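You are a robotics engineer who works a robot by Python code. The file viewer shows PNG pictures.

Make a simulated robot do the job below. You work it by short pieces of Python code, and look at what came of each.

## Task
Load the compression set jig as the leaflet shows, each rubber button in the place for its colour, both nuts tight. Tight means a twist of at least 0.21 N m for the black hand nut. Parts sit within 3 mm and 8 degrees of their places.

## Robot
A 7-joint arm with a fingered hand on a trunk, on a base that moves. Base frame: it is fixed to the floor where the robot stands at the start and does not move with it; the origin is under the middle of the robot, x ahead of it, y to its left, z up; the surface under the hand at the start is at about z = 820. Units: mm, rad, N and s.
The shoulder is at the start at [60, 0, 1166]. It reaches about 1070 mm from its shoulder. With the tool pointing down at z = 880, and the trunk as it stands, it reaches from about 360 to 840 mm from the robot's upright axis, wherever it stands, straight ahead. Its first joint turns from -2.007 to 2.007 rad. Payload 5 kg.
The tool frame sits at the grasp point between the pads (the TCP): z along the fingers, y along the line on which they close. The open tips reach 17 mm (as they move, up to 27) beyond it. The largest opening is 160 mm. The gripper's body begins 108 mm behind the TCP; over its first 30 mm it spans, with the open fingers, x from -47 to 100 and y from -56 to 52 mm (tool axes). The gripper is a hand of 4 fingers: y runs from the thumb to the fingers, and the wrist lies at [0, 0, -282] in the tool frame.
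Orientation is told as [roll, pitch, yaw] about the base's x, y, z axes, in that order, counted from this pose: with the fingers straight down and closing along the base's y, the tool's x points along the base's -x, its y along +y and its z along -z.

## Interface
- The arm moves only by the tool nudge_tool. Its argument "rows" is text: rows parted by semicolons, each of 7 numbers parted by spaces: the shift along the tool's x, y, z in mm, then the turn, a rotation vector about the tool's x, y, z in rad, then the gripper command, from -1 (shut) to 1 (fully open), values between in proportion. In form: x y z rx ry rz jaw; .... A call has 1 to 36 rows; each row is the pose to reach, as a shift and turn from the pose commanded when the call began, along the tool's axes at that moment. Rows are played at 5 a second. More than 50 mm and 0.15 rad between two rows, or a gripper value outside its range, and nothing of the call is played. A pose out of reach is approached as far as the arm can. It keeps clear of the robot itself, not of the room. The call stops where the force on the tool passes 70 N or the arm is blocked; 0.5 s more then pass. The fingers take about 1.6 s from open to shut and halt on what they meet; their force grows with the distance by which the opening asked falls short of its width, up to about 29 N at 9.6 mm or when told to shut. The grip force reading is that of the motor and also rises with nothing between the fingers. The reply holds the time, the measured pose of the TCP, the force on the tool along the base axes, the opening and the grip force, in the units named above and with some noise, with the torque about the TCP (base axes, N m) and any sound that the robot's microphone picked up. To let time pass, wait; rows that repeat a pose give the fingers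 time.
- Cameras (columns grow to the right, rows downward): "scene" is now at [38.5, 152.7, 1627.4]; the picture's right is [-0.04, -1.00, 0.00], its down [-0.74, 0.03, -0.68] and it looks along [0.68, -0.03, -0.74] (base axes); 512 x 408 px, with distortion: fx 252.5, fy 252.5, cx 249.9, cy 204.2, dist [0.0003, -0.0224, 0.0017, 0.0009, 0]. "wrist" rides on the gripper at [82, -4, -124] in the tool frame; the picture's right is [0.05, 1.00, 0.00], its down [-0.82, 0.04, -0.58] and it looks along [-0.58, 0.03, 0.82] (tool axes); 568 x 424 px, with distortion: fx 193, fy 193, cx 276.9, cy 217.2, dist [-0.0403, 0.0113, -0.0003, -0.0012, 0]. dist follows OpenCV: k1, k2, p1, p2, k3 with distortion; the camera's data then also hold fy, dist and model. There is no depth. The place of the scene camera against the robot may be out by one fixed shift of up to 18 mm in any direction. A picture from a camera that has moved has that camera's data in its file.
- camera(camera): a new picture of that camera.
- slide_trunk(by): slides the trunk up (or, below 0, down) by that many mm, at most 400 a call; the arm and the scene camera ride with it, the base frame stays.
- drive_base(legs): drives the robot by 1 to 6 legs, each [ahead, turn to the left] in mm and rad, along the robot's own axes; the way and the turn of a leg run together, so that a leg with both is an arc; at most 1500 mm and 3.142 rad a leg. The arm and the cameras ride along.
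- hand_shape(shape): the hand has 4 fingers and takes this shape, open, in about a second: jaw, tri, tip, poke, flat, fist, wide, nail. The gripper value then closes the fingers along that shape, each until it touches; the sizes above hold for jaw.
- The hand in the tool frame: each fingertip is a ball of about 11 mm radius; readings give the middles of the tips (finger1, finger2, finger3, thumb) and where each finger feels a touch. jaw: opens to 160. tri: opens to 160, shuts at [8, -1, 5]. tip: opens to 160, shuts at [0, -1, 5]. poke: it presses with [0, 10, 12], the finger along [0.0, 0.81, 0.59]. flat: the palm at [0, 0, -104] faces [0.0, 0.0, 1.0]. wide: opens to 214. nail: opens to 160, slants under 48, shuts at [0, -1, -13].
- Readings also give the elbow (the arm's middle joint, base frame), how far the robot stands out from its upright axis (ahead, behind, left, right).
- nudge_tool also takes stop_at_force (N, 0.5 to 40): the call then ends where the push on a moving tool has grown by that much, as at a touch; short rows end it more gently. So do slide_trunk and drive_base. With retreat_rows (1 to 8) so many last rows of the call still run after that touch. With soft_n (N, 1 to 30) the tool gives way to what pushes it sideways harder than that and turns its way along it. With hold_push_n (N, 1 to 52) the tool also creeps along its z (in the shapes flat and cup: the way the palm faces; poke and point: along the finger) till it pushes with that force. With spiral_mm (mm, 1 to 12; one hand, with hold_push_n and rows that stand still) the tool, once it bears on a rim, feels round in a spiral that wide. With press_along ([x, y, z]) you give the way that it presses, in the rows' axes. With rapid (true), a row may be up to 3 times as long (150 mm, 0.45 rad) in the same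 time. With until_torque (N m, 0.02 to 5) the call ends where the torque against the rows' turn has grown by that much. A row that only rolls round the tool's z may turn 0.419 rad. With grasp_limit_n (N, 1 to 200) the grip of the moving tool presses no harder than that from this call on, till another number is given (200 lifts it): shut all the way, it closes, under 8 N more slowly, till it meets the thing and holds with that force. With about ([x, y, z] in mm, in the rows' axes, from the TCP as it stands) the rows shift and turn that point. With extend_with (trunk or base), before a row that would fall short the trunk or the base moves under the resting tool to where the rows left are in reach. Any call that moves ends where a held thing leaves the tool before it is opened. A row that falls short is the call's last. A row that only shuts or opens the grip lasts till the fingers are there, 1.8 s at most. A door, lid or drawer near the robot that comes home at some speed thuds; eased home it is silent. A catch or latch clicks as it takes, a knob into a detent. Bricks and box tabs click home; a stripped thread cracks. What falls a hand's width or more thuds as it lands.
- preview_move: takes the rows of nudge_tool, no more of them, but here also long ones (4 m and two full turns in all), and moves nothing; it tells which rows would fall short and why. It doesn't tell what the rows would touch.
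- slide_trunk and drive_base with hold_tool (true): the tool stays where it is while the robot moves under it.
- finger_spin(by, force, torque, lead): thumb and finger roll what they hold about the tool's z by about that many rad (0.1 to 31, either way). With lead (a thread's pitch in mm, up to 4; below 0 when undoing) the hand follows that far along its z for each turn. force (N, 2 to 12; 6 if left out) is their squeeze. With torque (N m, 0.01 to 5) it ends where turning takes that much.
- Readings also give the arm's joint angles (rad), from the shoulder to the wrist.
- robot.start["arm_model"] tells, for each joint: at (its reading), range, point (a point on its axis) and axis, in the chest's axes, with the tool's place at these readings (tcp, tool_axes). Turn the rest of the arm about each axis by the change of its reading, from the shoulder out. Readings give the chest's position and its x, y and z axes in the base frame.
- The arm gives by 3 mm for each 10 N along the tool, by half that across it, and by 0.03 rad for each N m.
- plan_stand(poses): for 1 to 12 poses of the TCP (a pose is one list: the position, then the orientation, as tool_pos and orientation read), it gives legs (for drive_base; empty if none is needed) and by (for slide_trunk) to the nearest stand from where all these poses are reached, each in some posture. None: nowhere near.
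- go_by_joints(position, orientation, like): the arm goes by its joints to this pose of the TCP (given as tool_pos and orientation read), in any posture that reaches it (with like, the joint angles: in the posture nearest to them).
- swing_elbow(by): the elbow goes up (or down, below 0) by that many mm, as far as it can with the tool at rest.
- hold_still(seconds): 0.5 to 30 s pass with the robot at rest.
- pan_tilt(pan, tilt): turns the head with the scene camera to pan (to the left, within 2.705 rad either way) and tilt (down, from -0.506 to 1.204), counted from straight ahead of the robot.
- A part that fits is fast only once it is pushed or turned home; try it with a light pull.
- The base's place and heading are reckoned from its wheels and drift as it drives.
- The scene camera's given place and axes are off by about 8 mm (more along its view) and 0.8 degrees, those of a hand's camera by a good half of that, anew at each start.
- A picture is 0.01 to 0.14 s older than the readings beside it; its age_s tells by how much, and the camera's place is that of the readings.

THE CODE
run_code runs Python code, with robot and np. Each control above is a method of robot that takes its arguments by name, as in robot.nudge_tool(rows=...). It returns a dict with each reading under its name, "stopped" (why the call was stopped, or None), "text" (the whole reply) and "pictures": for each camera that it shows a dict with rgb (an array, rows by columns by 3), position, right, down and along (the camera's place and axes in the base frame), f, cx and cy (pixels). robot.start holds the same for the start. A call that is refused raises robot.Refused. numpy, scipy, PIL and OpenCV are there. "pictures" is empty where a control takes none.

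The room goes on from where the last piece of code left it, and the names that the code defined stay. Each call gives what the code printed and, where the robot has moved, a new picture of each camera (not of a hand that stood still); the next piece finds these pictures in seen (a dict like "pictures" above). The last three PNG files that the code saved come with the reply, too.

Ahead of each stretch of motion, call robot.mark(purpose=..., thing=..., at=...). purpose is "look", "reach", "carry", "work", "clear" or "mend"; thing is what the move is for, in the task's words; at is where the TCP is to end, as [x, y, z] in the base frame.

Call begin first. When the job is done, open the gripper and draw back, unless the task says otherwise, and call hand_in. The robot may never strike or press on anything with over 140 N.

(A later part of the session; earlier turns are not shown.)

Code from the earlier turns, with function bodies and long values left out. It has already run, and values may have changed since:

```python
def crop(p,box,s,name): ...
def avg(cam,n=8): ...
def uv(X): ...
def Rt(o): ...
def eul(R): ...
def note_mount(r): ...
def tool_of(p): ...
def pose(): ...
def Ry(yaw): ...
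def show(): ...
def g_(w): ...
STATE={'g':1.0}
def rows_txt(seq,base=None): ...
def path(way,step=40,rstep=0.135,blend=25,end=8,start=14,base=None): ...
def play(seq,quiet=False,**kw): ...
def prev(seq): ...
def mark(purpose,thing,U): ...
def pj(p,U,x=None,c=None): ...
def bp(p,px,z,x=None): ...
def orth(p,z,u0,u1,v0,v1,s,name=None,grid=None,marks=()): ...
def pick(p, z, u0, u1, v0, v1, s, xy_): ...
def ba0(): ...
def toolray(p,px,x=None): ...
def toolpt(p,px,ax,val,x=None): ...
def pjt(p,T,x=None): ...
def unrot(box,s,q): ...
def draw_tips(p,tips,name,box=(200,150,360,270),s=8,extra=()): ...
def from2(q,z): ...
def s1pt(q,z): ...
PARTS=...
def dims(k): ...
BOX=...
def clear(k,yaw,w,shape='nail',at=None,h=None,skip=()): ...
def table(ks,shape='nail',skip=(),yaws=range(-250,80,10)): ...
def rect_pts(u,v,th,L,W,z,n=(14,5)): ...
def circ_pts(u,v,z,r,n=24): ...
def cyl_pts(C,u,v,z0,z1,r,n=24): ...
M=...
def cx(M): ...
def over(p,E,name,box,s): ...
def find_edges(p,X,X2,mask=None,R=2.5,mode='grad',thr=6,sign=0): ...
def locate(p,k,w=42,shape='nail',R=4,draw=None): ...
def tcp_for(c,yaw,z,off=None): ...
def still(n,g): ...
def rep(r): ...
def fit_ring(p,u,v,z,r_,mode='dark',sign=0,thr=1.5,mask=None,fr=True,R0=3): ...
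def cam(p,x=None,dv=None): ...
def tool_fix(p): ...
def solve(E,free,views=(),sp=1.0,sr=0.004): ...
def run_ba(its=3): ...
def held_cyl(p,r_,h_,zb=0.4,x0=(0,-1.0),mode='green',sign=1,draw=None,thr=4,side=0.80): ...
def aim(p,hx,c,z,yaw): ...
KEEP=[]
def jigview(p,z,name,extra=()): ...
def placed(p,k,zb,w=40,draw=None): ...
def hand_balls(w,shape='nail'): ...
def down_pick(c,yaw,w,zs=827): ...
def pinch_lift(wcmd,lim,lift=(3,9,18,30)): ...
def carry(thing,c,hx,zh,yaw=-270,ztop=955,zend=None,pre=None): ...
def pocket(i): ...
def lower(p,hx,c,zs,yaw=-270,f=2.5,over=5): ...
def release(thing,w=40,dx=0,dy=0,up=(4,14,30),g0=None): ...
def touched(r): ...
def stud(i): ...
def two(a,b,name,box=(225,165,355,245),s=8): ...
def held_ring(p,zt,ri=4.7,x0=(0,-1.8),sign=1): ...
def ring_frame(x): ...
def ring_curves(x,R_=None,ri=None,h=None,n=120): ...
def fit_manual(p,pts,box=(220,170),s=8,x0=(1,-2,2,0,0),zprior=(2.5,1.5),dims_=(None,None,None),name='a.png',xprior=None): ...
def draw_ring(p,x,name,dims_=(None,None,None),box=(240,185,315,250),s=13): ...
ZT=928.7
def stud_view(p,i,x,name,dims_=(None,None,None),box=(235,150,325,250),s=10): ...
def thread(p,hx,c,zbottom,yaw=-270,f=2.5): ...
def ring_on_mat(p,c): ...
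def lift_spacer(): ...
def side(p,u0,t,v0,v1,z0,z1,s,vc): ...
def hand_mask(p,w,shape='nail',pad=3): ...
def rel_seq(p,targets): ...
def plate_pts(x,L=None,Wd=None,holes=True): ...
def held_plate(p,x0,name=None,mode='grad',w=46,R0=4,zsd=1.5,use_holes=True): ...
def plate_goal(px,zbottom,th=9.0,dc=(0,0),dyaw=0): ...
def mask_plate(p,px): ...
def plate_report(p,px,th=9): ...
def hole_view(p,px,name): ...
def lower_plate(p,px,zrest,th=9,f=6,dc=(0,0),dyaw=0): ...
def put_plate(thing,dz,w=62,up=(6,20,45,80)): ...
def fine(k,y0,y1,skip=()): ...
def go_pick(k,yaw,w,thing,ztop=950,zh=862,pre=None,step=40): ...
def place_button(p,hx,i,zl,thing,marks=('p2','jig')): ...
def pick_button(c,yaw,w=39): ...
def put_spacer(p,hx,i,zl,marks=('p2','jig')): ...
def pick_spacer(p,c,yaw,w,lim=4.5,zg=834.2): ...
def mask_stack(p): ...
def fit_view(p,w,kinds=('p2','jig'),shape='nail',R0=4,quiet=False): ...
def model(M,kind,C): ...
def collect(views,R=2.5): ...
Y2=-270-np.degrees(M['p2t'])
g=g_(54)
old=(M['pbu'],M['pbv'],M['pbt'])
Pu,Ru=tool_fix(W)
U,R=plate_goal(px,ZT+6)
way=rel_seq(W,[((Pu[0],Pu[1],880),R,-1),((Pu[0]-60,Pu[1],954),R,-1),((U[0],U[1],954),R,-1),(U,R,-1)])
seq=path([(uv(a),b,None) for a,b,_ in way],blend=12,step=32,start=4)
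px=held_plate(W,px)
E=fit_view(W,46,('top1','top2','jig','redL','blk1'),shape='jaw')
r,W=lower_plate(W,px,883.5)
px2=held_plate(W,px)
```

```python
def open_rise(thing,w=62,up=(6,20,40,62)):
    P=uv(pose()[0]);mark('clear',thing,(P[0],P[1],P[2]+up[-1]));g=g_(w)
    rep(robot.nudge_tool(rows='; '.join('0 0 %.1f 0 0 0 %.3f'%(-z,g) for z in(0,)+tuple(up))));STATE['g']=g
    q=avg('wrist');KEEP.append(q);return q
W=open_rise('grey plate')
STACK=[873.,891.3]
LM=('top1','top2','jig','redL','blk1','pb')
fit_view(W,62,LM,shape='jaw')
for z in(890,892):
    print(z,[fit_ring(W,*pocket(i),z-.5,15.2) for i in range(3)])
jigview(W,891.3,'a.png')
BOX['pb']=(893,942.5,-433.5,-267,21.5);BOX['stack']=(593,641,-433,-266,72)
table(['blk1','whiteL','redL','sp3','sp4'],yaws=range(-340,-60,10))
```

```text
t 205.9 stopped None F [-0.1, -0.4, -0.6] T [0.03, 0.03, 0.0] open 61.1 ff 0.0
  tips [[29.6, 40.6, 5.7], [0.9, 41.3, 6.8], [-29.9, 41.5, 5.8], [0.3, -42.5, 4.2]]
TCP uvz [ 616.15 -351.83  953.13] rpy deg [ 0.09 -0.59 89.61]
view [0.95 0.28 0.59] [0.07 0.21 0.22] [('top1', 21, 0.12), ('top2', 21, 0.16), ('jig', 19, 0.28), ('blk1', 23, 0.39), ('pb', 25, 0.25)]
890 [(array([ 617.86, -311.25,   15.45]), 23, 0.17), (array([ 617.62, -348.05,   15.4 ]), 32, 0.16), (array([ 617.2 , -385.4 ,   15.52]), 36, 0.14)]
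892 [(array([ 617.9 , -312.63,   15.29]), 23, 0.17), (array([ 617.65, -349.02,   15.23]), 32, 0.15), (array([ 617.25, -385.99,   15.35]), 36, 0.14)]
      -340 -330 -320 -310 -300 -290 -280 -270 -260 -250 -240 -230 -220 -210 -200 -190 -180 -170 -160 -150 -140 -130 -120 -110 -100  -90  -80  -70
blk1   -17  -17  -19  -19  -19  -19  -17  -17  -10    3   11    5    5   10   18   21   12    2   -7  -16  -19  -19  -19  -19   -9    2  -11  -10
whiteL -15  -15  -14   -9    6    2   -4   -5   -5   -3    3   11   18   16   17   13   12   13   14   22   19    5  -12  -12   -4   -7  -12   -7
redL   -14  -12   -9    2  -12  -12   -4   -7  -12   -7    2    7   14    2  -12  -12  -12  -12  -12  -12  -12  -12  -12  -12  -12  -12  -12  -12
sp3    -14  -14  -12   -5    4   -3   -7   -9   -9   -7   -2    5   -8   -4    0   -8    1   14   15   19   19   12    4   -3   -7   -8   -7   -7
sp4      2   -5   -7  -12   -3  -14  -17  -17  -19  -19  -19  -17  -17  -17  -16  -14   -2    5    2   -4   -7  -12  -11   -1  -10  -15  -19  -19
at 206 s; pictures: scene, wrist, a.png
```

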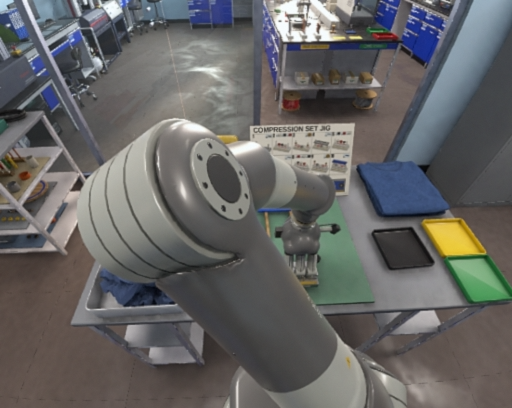

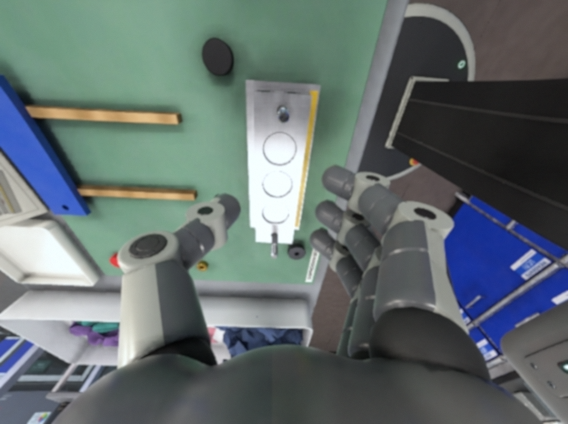

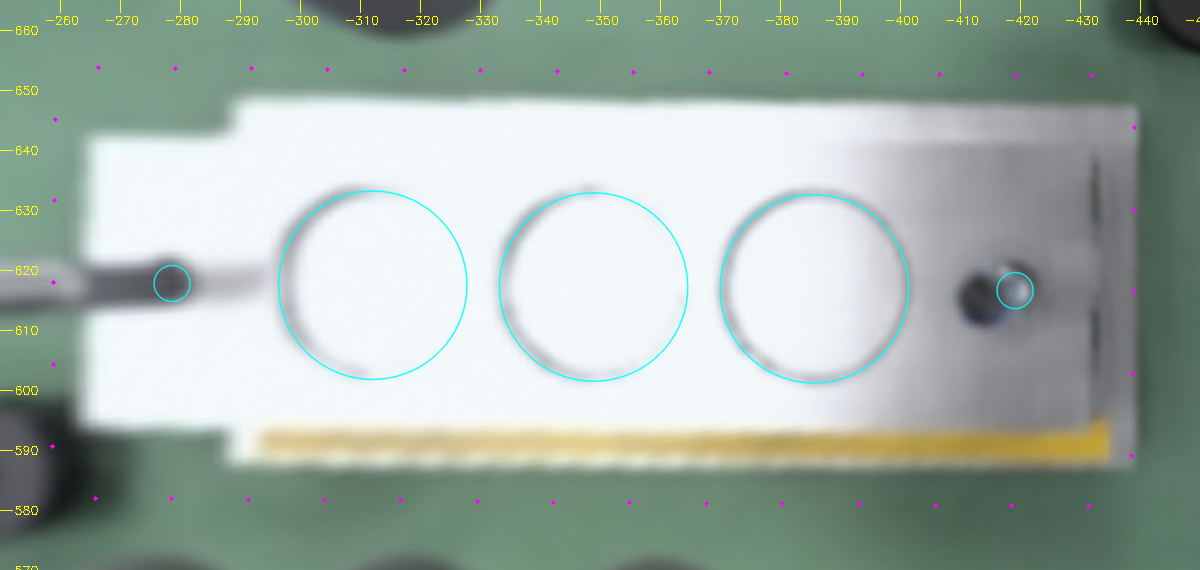

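```python
ZL=891.3
_pk=pocket
def pocket(i): return _pk(i)+[0.45,0.3]
fine('blk1',-247,-230)
mark('reach','black rubber button',(681,-456,831))
r=rep(robot.hand_shape(shape='nail'));STATE['g']=1.0
W=go_pick('blk1',-241,39,'black rubber button',ztop=955,step=26)
c=locate(W,'blk1',39,draw='a.png')
```

```text
blk1 [(-247, 7, 'stack'), (-244, 11, 'stack'), (-241, 12, 'bat2'), (-238, 10, 'bat2'), (-235, 8, 'bat2'), (-232, 7, 'bat2')]
t 206.8 stopped None F [0.0, 0.4, 0.2] T [-0.01, 0.01, 0.0] open 160.3 ff 0.1
  tips [[30.0, 121.4, -12.8], [-0.2, 89.4, 7.1], [-29.3, 119.1, -10.7], [-0.3, -88.2, 5.7]]
TCP uvz [ 616.22 -351.8   953.01] rpy deg [ 0.19 -0.57 89.6 ]
rows 9 t 209.1 stopped None F [0.0, -0.1, 0.2] T [-0.04, 0.0, 0.0] open 49.0 ff 0.0
  tips [[29.8, 122.6, -12.6], [0.2, 29.2, -11.9], [-29.3, 119.1, -10.7], [-0.4, -36.8, -10.9]] q [-0.525, 0.759, -0.873, 2.152, 0.764, 0.813, 1.381]
  > joints allow a turn about the tool's z of: [2.443, -5.934]
TCP uvz [ 680.17 -456.6   862.37] rpy deg [ -0.24  -0.22 118.98]
blk1 at 680.1 -456.7 was [680.8, -456.0] n 24 rms 0.38
at 209 s; pictures: scene, wrist, a.png
```

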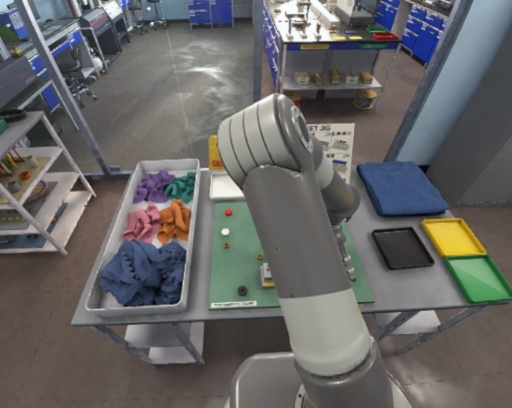

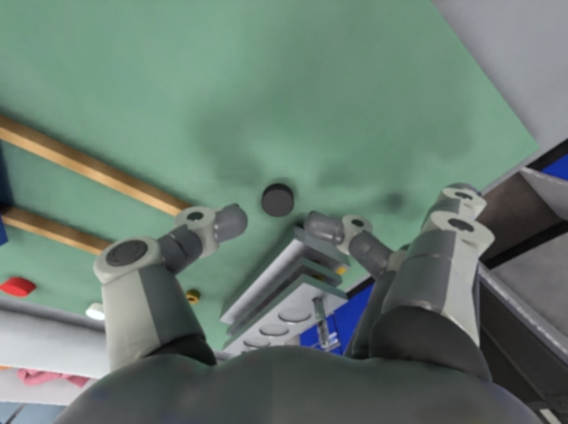

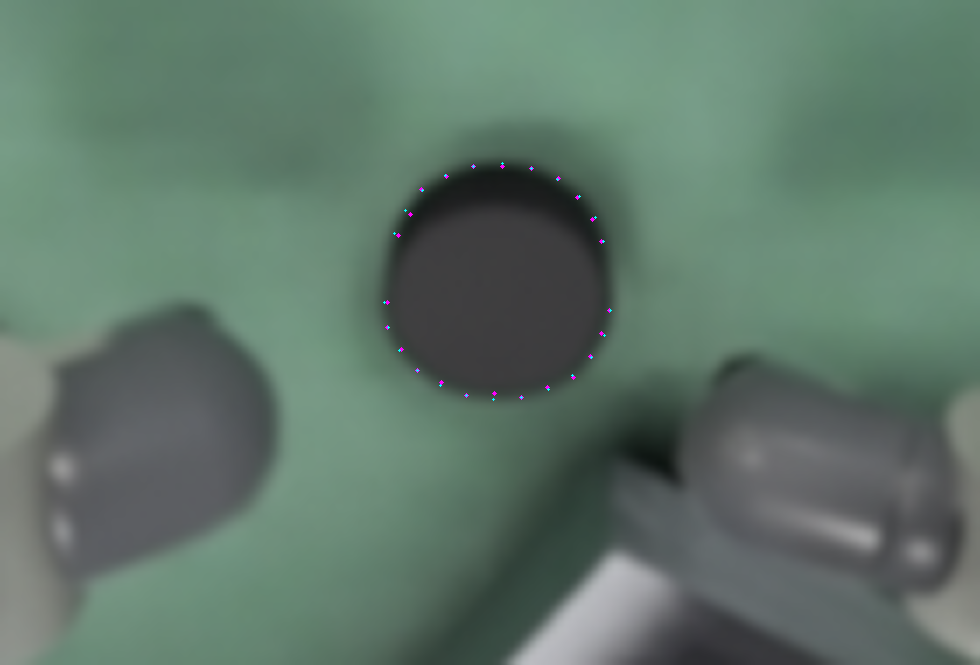

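```python
W,r=pick_button(c,-241)
hx=held_cyl(W,M['rb'],M['hb'],zb=0.6,mode='lum',sign=1,draw='a.png')
PARTS.pop('blk1');LM=('top1','top2','jig','redL','pb')
if r['opening']>22:
    W=carry('black rubber button',pocket(0),hx,ZL+16)
    fit_view(W,28,LM,R0=5)
    print([fit_ring(W,*pocket(i),ZL-.5,15.2) for i in (1,2)],pocket(1),pocket(2))
    Pu,Ru=tool_fix(W);print('button',Pu+Ru@hx,'pocket',pocket(0))
    draw_ring(W,[*hx,0,0],'b.png',(14.1,1,11.4),box=(230,170,325,250),s=11)
```

```text
rows 7 t 211.4 stopped stopped in row 7: the force on the tool changed by as much as was asked; the commanded pose now lies on the row's line, as far along as the tool got F [-0.2, -1.5, 1.2] T [-0.02, 0.03, -0.02] open 39.2 ff 0.0
  tips [[29.6, 125.3, -15.4], [0.2, 29.2, -11.9], [-30.1, 124.2, -14.7], [-0.1, -31.6, -14.7]] q [-0.485, 0.813, -0.812, 2.149, 0.853, 0.756, 1.344]
  > touch: [-, [-2.1, 24.4, -0.1], -, -]
  > joints allow a turn about the tool's z of: [2.094, -6.109]
  > stopped in row 7: the force on the tool changed by as much as was asked; the commanded pose now lies on the row's line, as far along as the tool got
TCP uvz [ 678.47 -456.97  831.5 ] rpy deg [  0.15   0.2  119.03]
t 213.5 stopped None F [-1.5, -2.7, 6.3] T [-0.61, 0.4, -0.04] open 23.9 ff 5.4
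  tips [[30.8, 114.4, -6.2], [0.6, 20.9, -12.4], [-30.8, 113.9, -6.6], [0.6, -25.8, -13.7]]
  > mean force: [-1.45, -2.71, 5.77]
  > touch: [[30.4, 114.1, 1.8], [0.5, 13.1, -11.5], [-29.9, 113.4, 1.9], [0.7, -16.5, -13.6]]
TCP uvz [ 676.12 -458.28  832.2 ] rpy deg [  1.25   0.21 118.83]
t 214.8 stopped None F [0.3, 0.1, -0.1] T [0.01, -0.02, 0.0] open 23.7 ff 5.0
  tips [[29.6, 99.7, 2.4], [0.6, 20.9, -12.4], [-30.2, 101.0, 2.2], [0.6, -25.8, -13.7]]
  > touch: [-, [0.0, 12.6, -11.9], -, [0.4, -15.6, -12.8]]
TCP uvz [ 678.28 -456.47  860.01] rpy deg [ -0.03   0.25 118.9 ]
held at tool [ 0.45 -1.61  0.6 ] n 22 rms 0.42 mean -0.21
rows 9 t 217.1 stopped None F [0.7, 0.4, 0.0] T [-0.01, -0.04, -0.02] open 23.6 ff 5.2
  tips [[29.6, 99.7, 2.4], [0.6, 20.9, -12.4], [-30.2, 101.0, 2.2], [0.6, -25.8, -13.7]] q [-1.183, 0.698, -1.197, 2.365, 0.771, 0.916, 2.117]
  > touch: [-, [0.4, 12.6, -12.4], -, [-0.5, -16.1, -12.8]]
  > joints allow a turn about the tool's z of: [1.745, -6.283]
TCP uvz [ 614.82 -311.09  907.38] rpy deg [ 0.43 -0.19 90.3 ]
view [ 1.55 -0.8   1.03] [0.36 0.17 0.09] [('top1', 21, 0.08), ('top2', 21, 0.12), ('jig', 12, 0.48), ('redL', 20, 0.2), ('pb', 8, 0.38)]
[(array([ 617.76, -349.54,   15.07]), 34, 0.55), (array([ 617.67, -386.48,   14.66]), 36, 0.29)] [ 617.6  -348.88] [ 617.29 -385.78]
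button [ 617.97 -312.33  907.78] pocket [ 617.91 -311.98]
at 217 s; pictures: scene, wrist, a.png, b.png
```

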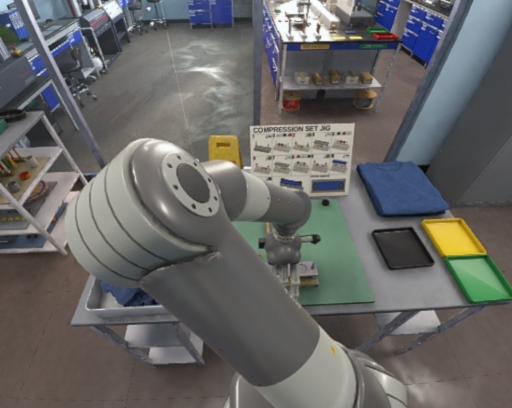

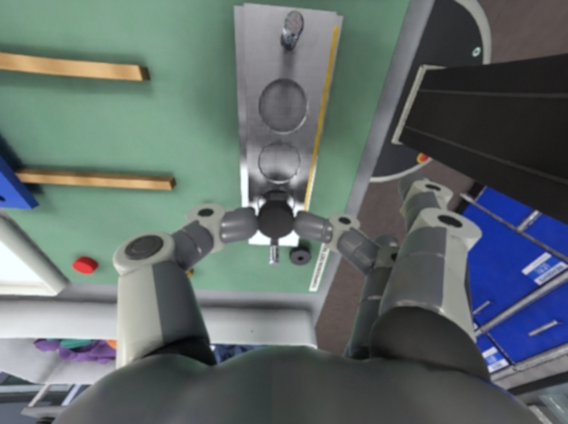

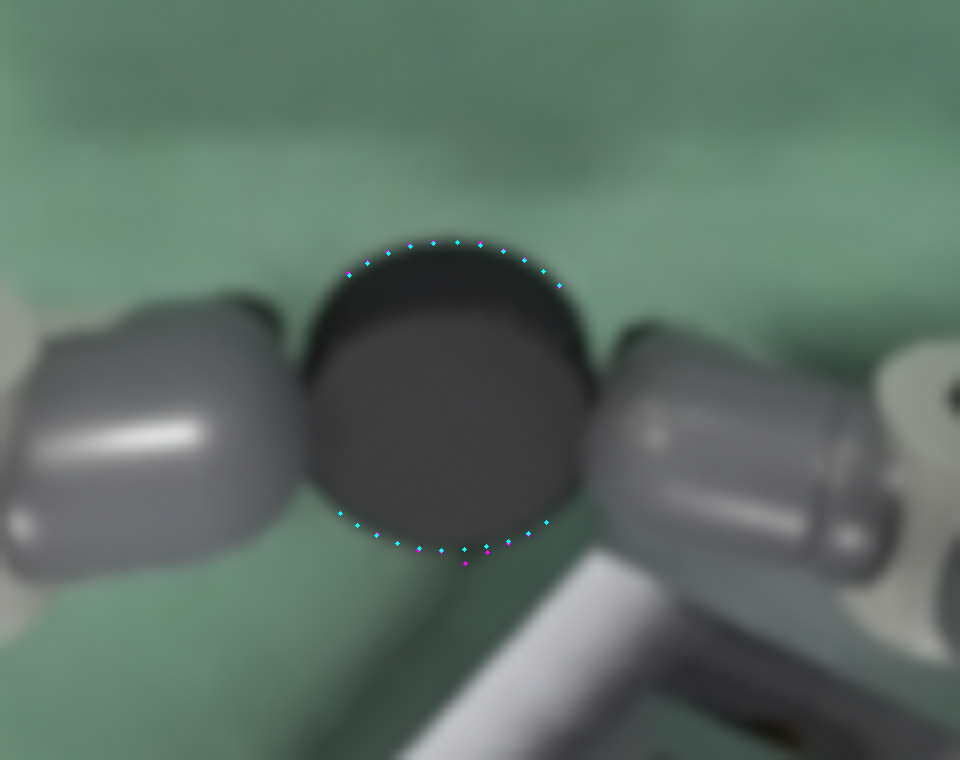

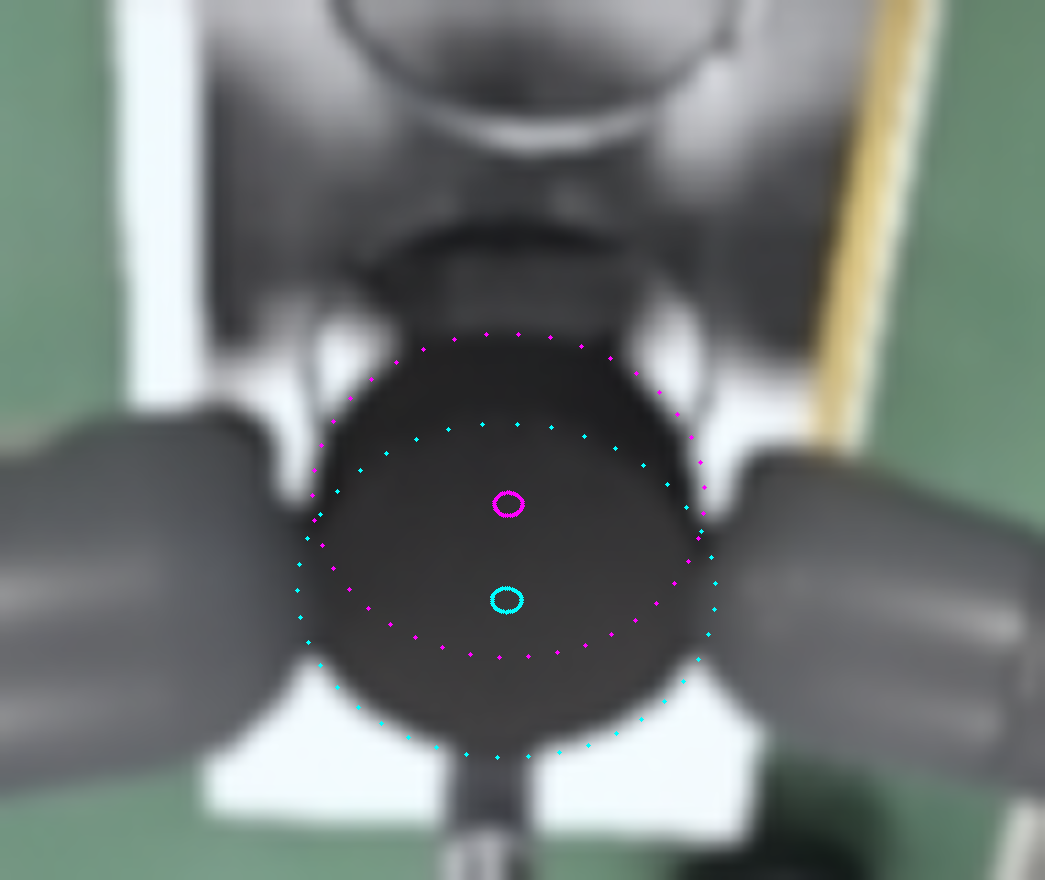

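```python
def pocket(i): return _pk(i)+[0.5,0.0]
W=place_button(W,hx,0,ZL+.3,'black rubber button',LM)
PARTS['whiteL']=[809.8,-140.3]
fine('whiteL',-236,-210)
W=go_pick('whiteL',-224,39,'white rubber button',ztop=945)
c=locate(W,'whiteL',39,draw='c.png')
```

```text
shift [ -0.02   0.07 -16.81]
rows 6 t 218.7 stopped stopped in row 6: the force on the tool changed by as much as was asked; the commanded pose now lies on the row's line, as far along as the tool got F [-0.7, -0.2, 0.6] T [0.02, -0.01, 0.0] open 23.6 ff 5.5
  tips [[29.6, 99.7, 2.4], [0.6, 20.9, -12.4], [-30.2, 101.0, 2.2], [0.0, -27.4, -12.1]] q [-1.154, 0.721, -1.155, 2.37, 0.838, 0.885, 2.094]
  > touch: [-, [-0.4, 12.0, -11.5], -, [0.6, -16.7, -9.5]]
  > joints allow a turn about the tool's z of: [1.745, -6.283]
  > stopped in row 6: the force on the tool changed by as much as was asked; the commanded pose now lies on the row's line, as far along as the tool got
TCP uvz [ 615.53 -311.94  894.51] rpy deg [-0.11 -0.1  89.79]
view [2.04 0.01 0.38] [0.39 0.2  0.04] [('top1', 21, 0.1), ('top2', 21, 0.14), ('redL', 22, 0.28), ('pb', 6, 0.42)]
button [ 619.17 -312.38  894.28] pocket [ 617.96 -312.28] tool-frame error [-0.1   1.22  0.  ]
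t 221.4 stopped None F [-0.2, 0.7, -0.8] T [0.0, -0.02, 0.0] open 39.4 ff 0.0
  tips [[30.3, 125.6, -15.5], [0.5, 29.9, -12.3], [-30.4, 123.8, -15.1], [0.0, -33.5, -13.6]]
TCP uvz [ 615.94 -311.09  923.25] rpy deg [-0.08  0.01 89.8 ]
view [ 0.62 -0.76  0.8 ] [0.58 0.14 0.06] [('top1', 21, 0.1), ('top2', 21, 0.09), ('jig', 13, 0.28), ('redL', 16, 0.37), ('pb', 13, 0.39)]
whiteL [(-236, 7, 'sp3'), (-233, 9, 'sp3'), (-230, 11, 'sp3'), (-227, 14, 'sp3'), (-224, 16, 'sp3'), (-221, 18, 'sp3'), (-218, 20, 'sp3'), (-215, 20, 'sp4'), (-212, 17, 'sp4')]
rows 11 t 223.9 stopped None F [-0.1, -0.3, -0.3] T [0.0, 0.01, -0.02] open 39.4 ff 0.1
  tips [[30.3, 125.6, -15.5], [0.5, 29.9, -12.3], [-30.4, 123.8, -15.1], [-0.2, -32.2, -13.4]] q [-0.946, 0.991, -0.829, 1.616, 0.578, 1.096, 1.826]
  > joints allow a turn about the tool's z of: [1.745, -5.934]
TCP uvz [ 807.55 -141.97  863.  ] rpy deg [ -0.22   0.04 136.07]
whiteL at 809.3 -140.0 was [809.8, -140.3] n 22 rms 0.87
at 224 s; pictures: scene, wrist, a.png, b.png, c.png
```

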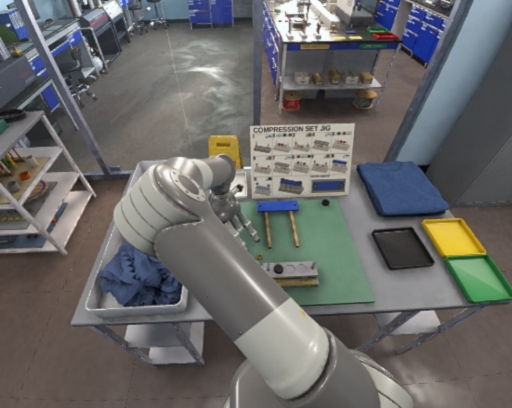

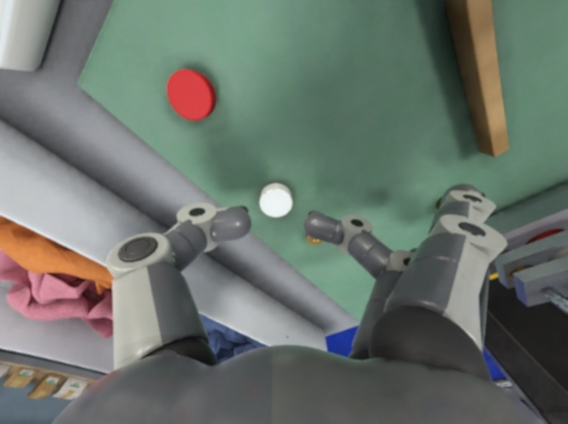

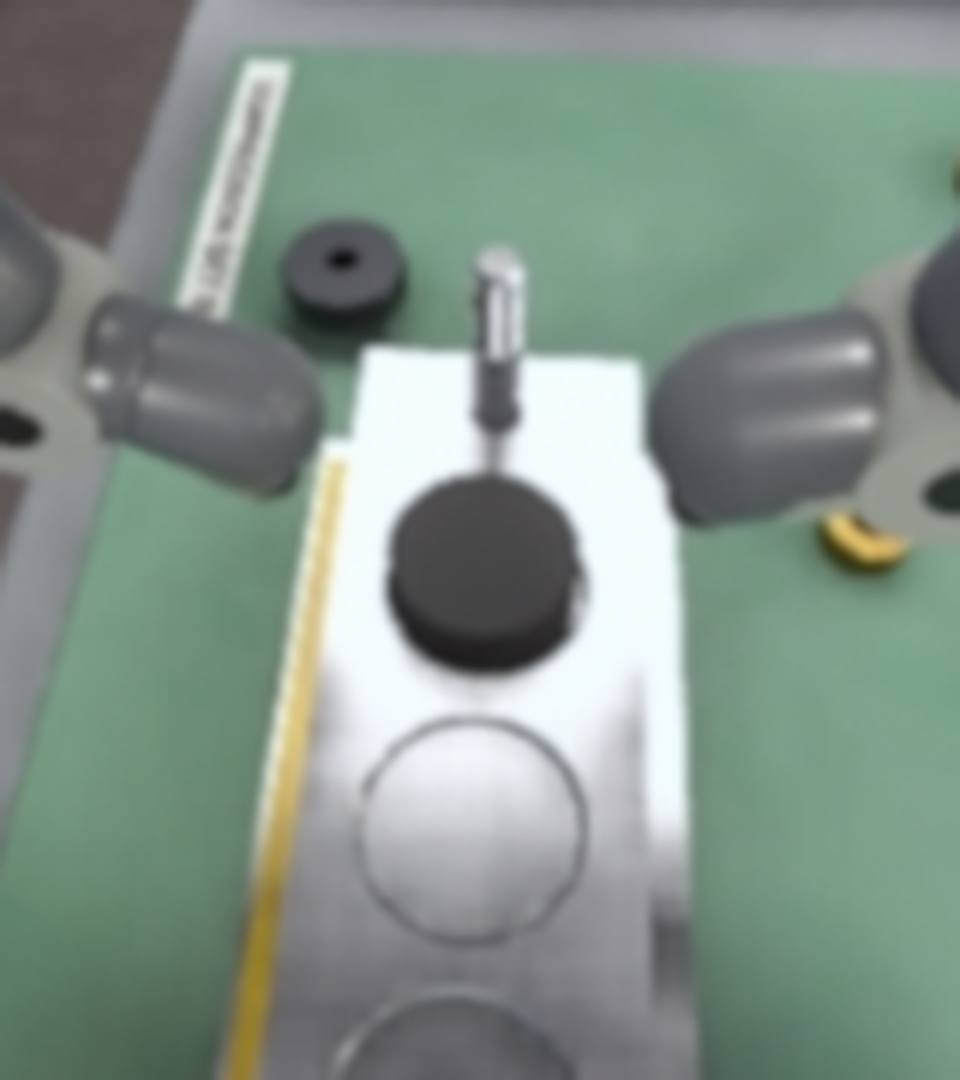

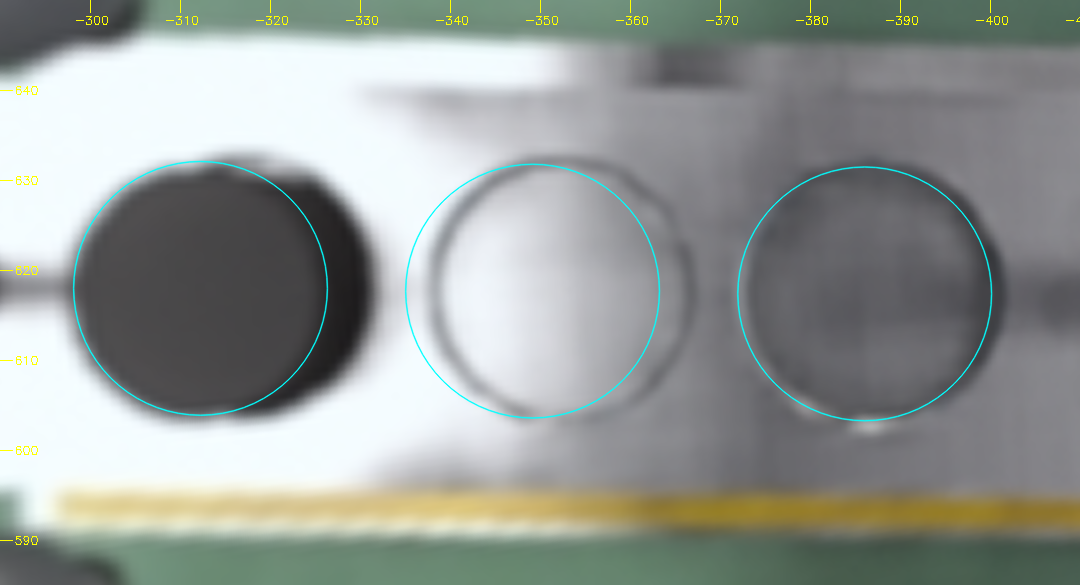

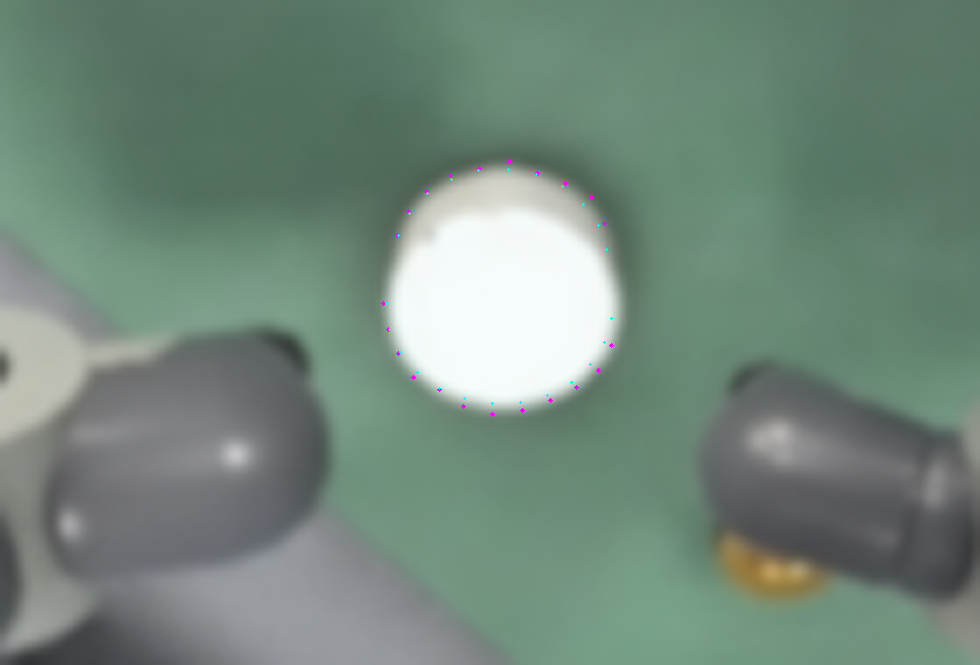

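```python
W,r=pick_button(c,-224)
hx=held_cyl(W,M['rb']+.5,M['hb']+.5,zb=0.6,mode='green',draw='a.png')
PARTS.pop('whiteL')
if r['opening']>22:
    W=carry('white rubber button',pocket(1),hx,ZL+16)
    fit_view(W,28,LM,R0=5)
    print([fit_ring(W,*pocket(i),ZL-.5,15.2) for i in (2,)],pocket(2))
    Pu,Ru=tool_fix(W);print('button',Pu+Ru@hx,'pocket',pocket(1))
    draw_ring(W,[*hx,0,0],'b.png',(14.1,1,11.4),box=(230,170,325,250),s=11)
```

```text
rows 8 t 226.1 stopped stopped in row 8: the force on the tool changed by as much as was asked; the commanded pose now lies on the row's line, as far along as the tool got F [-0.4, -0.8, 0.7] T [-0.03, 0.0, 0.0] open 39.4 ff 0.1
  tips [[30.3, 125.6, -15.5], [0.5, 29.9, -12.3], [-30.4, 123.8, -15.1], [-0.2, -32.2, -13.4]] q [-0.927, 1.044, -0.796, 1.606, 0.628, 1.047, 1.826]
  > touch: [-, [-1.9, 24.2, 0.1], -, -]
  > joints allow a turn about the tool's z of: [1.571, -5.934]
  > stopped in row 8: the force on the tool changed by as much as was asked; the commanded pose now lies on the row's line, as far along as the tool got
TCP uvz [ 808.41 -140.97  832.01] rpy deg [ -0.13   0.04 136.02]
t 227.8 stopped None F [-0.8, -2.4, 5.6] T [-0.6, 0.13, -0.04] open 25.7 ff 5.2
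  tips [[29.6, 115.9, -7.6], [0.4, 21.4, -11.6], [-30.3, 115.4, -7.8], [-0.2, -27.6, -13.6]]
  > mean force: [-0.93, -1.73, 3.6]
  > touch: [[30.1, 116.0, 1.7], [-0.8, 13.3, -12.0], [-30.1, 116.5, 0.7], [0.1, -16.0, -13.2]]
TCP uvz [ 807.23 -142.19  831.96] rpy deg [  0.97   0.15 135.87]
t 229.1 stopped None F [-0.3, 0.7, 0.0] T [0.01, 0.0, -0.01] open 24.4 ff 5.2
  tips [[29.8, 110.4, -2.5], [0.4, 21.4, -11.6], [-30.0, 101.4, 1.8], [-0.2, -27.6, -13.6]]
  > touch: [-, [-1.8, 14.0, -12.2], -, [-0.8, -15.7, -13.9]]
TCP uvz [ 809.17 -141.01  860.69] rpy deg [  0.08   0.13 136.  ]
held at tool [ 0.   -1.86  0.6 ] n 22 rms 0.28 mean -0.00
rows 13 t 232.1 stopped None F [0.4, -0.3, 1.0] T [-0.01, 0.02, 0.0] open 24.4 ff 5.1
  tips [[29.2, 111.1, -4.3], [0.5, 21.0, -11.7], [-30.6, 99.9, 1.8], [0.2, -27.3, -13.4]] q [-1.07, 0.663, -1.169, 2.377, 0.766, 0.867, 2.056]
  > touch: [-, [-1.1, 13.0, -11.6], -, [-0.1, -16.0, -12.8]]
  > joints allow a turn about the tool's z of: [1.745, -6.283]
TCP uvz [ 616.33 -347.94  905.69] rpy deg [-0.19 -0.16 89.88]
view [0.8  0.47 0.99] [0.42 0.32 0.04] [('top1', 18, 0.1), ('top2', 21, 0.14), ('jig', 14, 0.2), ('redL', 15, 0.28), ('pb', 14, 0.4)]
[(array([ 617.39, -386.31,   15.06]), 36, 0.45)] [ 617.34 -386.08]
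button [ 618.98 -347.47  906.08] pocket [ 617.65 -349.18]
at 232 s; pictures: scene, wrist, a.png, b.png
```

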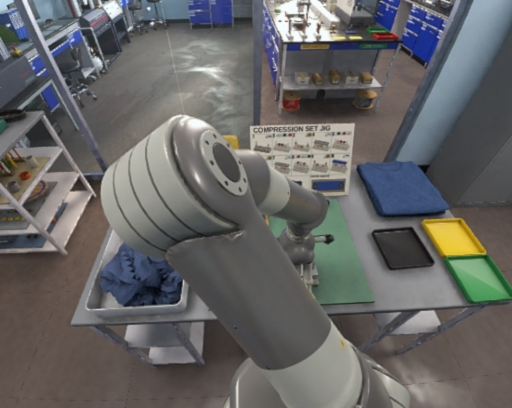

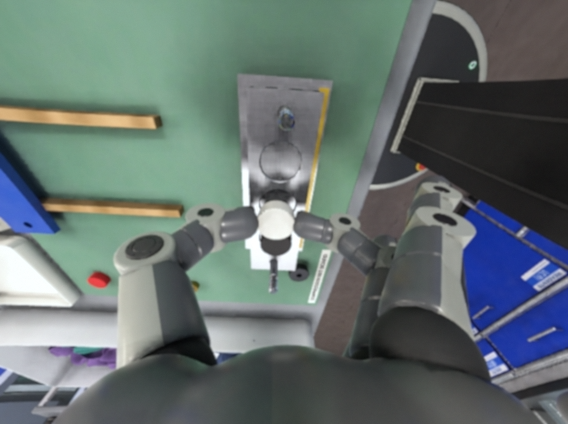

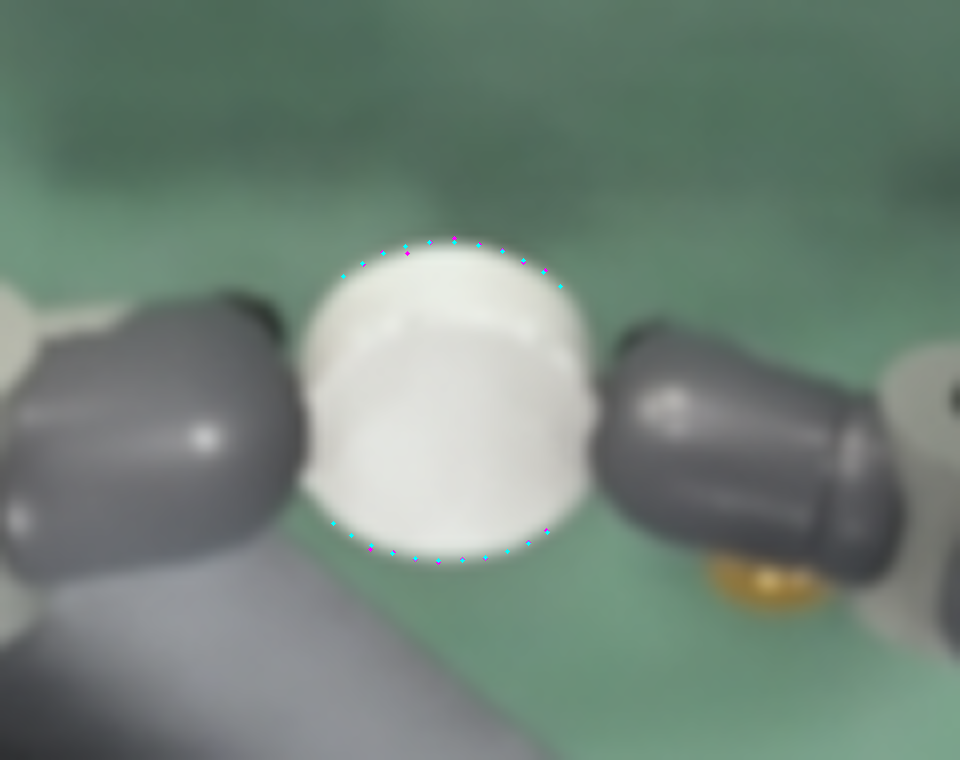

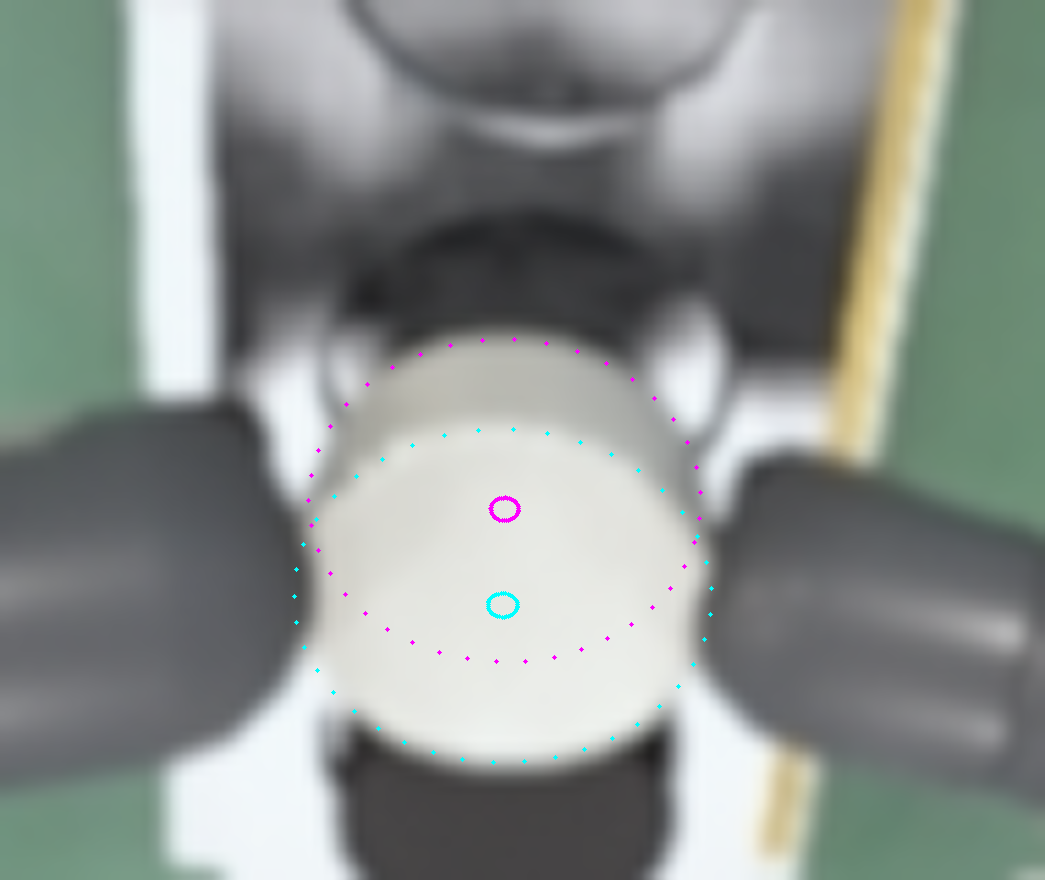

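```python
W=place_button(W,hx,1,ZL+.3,'white rubber button',LM)
fine('redL',-235,-210)
best=max(range(-232,-212),key=lambda y:clear('redL',y,39)[0]);print(best,clear('redL',best,39));YR=best
W=go_pick('redL',YR,39,'red rubber button',ztop=945)
c=locate(W,'redL',39,draw='c.png')
```

```text
shift [ -1.33  -1.7  -15.08]
rows 5 t 233.6 stopped stopped in row 5: the force on the tool changed by as much as was asked; the commanded pose now lies on the row's line, as far along as the tool got F [0.2, 0.6, 1.2] T [0.02, -0.08, 0.01] open 25.1 ff 5.1
  tips [[29.2, 111.1, -4.3], [0.3, 21.6, -13.4], [-30.6, 99.9, 1.8], [0.2, -27.5, -13.8]] q [-1.03, 0.681, -1.126, 2.384, 0.82, 0.84, 2.018]
  > touch: [-, [-0.2, 13.5, -11.9], -, [-0.3, -17.9, -10.7]]
  > joints allow a turn about the tool's z of: [1.745, -6.283]
  > stopped in row 5: the force on the tool changed by as much as was asked; the commanded pose now lies on the row's line, as far along as the tool got
TCP uvz [ 613.84 -349.39  894.58] rpy deg [-0.12 -0.22 89.76]
view [ 1.72 -1.07 -0.14] [0.3  0.23 0.14] [('top1', 13, 0.12), ('top2', 21, 0.12), ('jig', 5, 0.21), ('redL', 20, 0.29), ('pb', 11, 0.56)]
button [ 617.41 -350.46  893.83] pocket [ 617.65 -349.18] tool-frame error [-1.28 -0.24  0.01]
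t 236.3 stopped None F [-0.2, 0.2, 0.0] T [-0.01, -0.01, -0.01] open 39.5 ff 0.1
  tips [[30.4, 123.6, -15.4], [-0.6, 30.2, -12.0], [-30.5, 124.6, -15.1], [0.2, -33.0, -14.3]]
TCP uvz [ 613.4  -349.78  922.6 ] rpy deg [ 0.33  0.35 89.9 ]
view [1.04 0.17 0.88] [0.47 0.2  0.13] [('top1', 18, 0.12), ('top2', 21, 0.17), ('jig', 14, 0.22), ('redL', 6, 0.59), ('pb', 18, 0.38)]
redL [(-235, 5, 'wtray'), (-232, 6, 'wtray'), (-229, 8, 'wtray'), (-226, 10, 'wtray'), (-223, 12, 'wtray'), (-220, 14, 'wtray'), (-217, 15, 'pb'), (-214, 10, 'pb'), (-211, 4, 'pb')]
-218 (np.float64(15.66294510323398), 'wtray')
rows 13 t 239.3 stopped None F [-0.3, -0.4, 0.6] T [0.02, 0.01, 0.03] open 39.5 ff 0.0
  tips [[30.4, 123.6, -15.4], [-0.6, 30.2, -12.0], [-30.5, 124.6, -15.1], [0.2, -33.0, -14.3]] q [-0.716, 1.134, -0.757, 1.206, 0.433, 1.279, 1.766]
  > joints allow a turn about the tool's z of: [1.745, -5.585]
TCP uvz [ 906.56 -150.08  865.42] rpy deg [ -0.36  -0.19 142.13]
redL at 906.4 -150.8 was [908.4, -151] n 24 rms 0.21
at 239 s; pictures: scene, wrist, a.png, b.png, c.png
```

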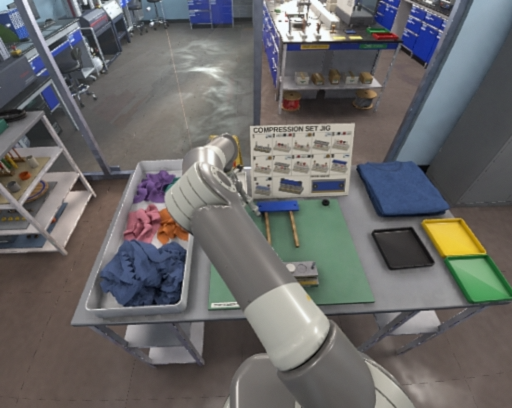

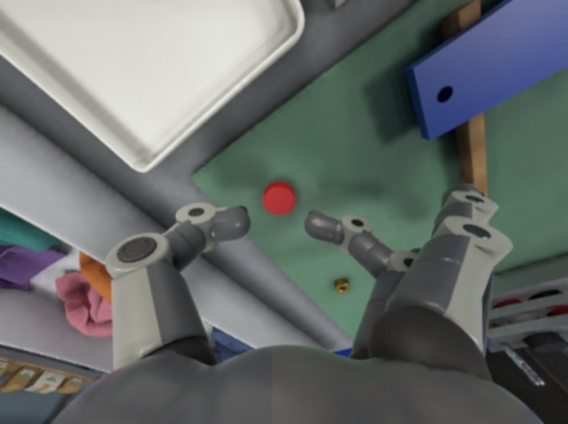

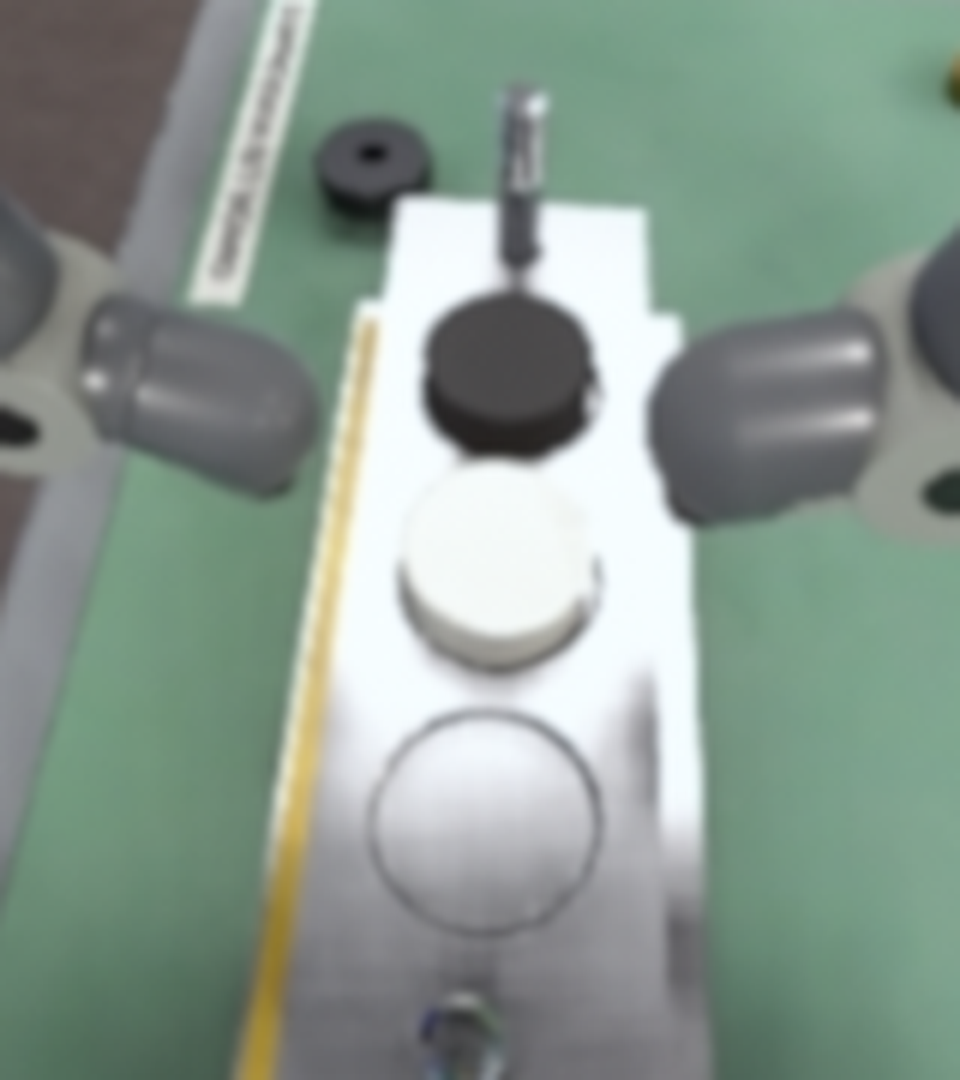

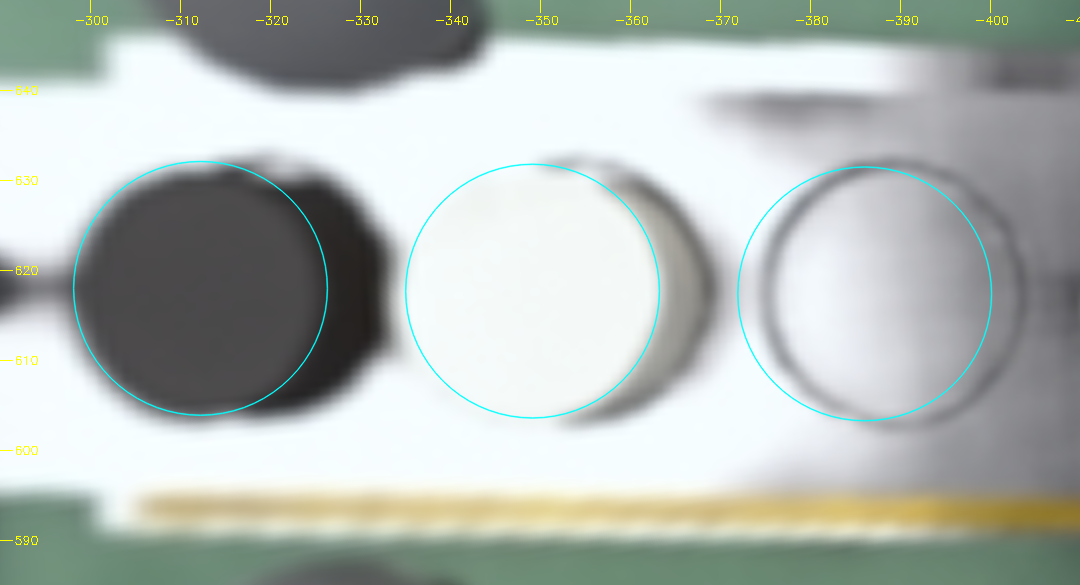

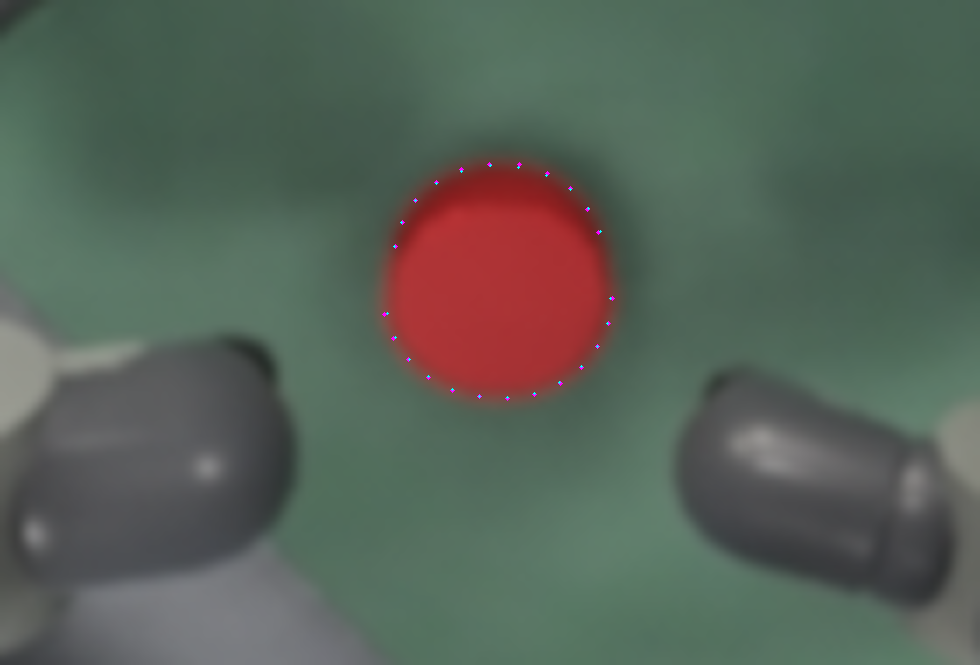

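```python
print(c, YR)
W,r=pick_button(c,YR)
hx=held_cyl(W,M['rb'],M['hb'],zb=0.6,mode='green',draw='a.png')
PARTS.pop('redL')
LM=('top1','top2','jig','pb')
print(hx, r['opening'])
```

```text
[ 906.39 -150.8 ] -218
rows 8 t 241.5 stopped stopped in row 8: the force on the tool changed by as much as was asked; the commanded pose now lies on the row's line, as far along as the tool got F [-0.5, -1.0, 2.2] T [-0.04, 0.0, 0.0] open 39.5 ff 0.0
  tips [[30.4, 123.6, -15.4], [-0.6, 30.2, -12.0], [-30.5, 124.6, -15.1], [0.2, -33.0, -14.3]] q [-0.709, 1.185, -0.74, 1.199, 0.466, 1.229, 1.778]
  > touch: [-, [-2.0, 24.2, -0.2], -, -]
  > joints allow a turn about the tool's z of: [1.571, -5.585]
  > stopped in row 8: the force on the tool changed by as much as was asked; the commanded pose now lies on the row's line, as far along as the tool got
TCP uvz [ 906.7  -152.8   831.42] rpy deg [  0.1    0.18 142.12]
t 243.6 stopped None F [-0.8, -3.9, 5.8] T [-0.73, 0.16, 0.02] open 24.7 ff 4.5
  tips [[30.4, 113.6, -6.9], [-0.3, 21.1, -10.7], [-29.1, 115.5, -6.5], [0.1, -27.4, -14.8]]
  > mean force: [-0.39, -2.88, 5.37]
  > touch: [[29.9, 114.5, 2.0], [-0.2, 12.3, -12.7], [-29.7, 115.0, 1.4], [-1.1, -16.4, -13.1]]
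TCP uvz [ 904.96 -153.85  831.67] rpy deg [  1.2    0.16 142.  ]
t 244.9 stopped None F [0.5, -0.4, -0.3] T [-0.01, -0.01, 0.0] open 24.7 ff 5.2
  tips [[30.0, 100.8, 2.0], [-0.3, 21.1, -10.7], [-28.8, 101.3, 1.4], [0.1, -27.4, -14.8]]
  > touch: [-, [-0.1, 13.3, -12.0], -, [-0.7, -15.0, -12.9]]
TCP uvz [ 906.01 -151.68  860.63] rpy deg [ -0.02   0.1  142.14]
held at tool [-0.74 -1.82  0.6 ] n 22 rms 0.24 mean -0.22
[-0.74 -1.82  0.6 ] 24.7
at 245 s; pictures: scene, wrist, a.png
```

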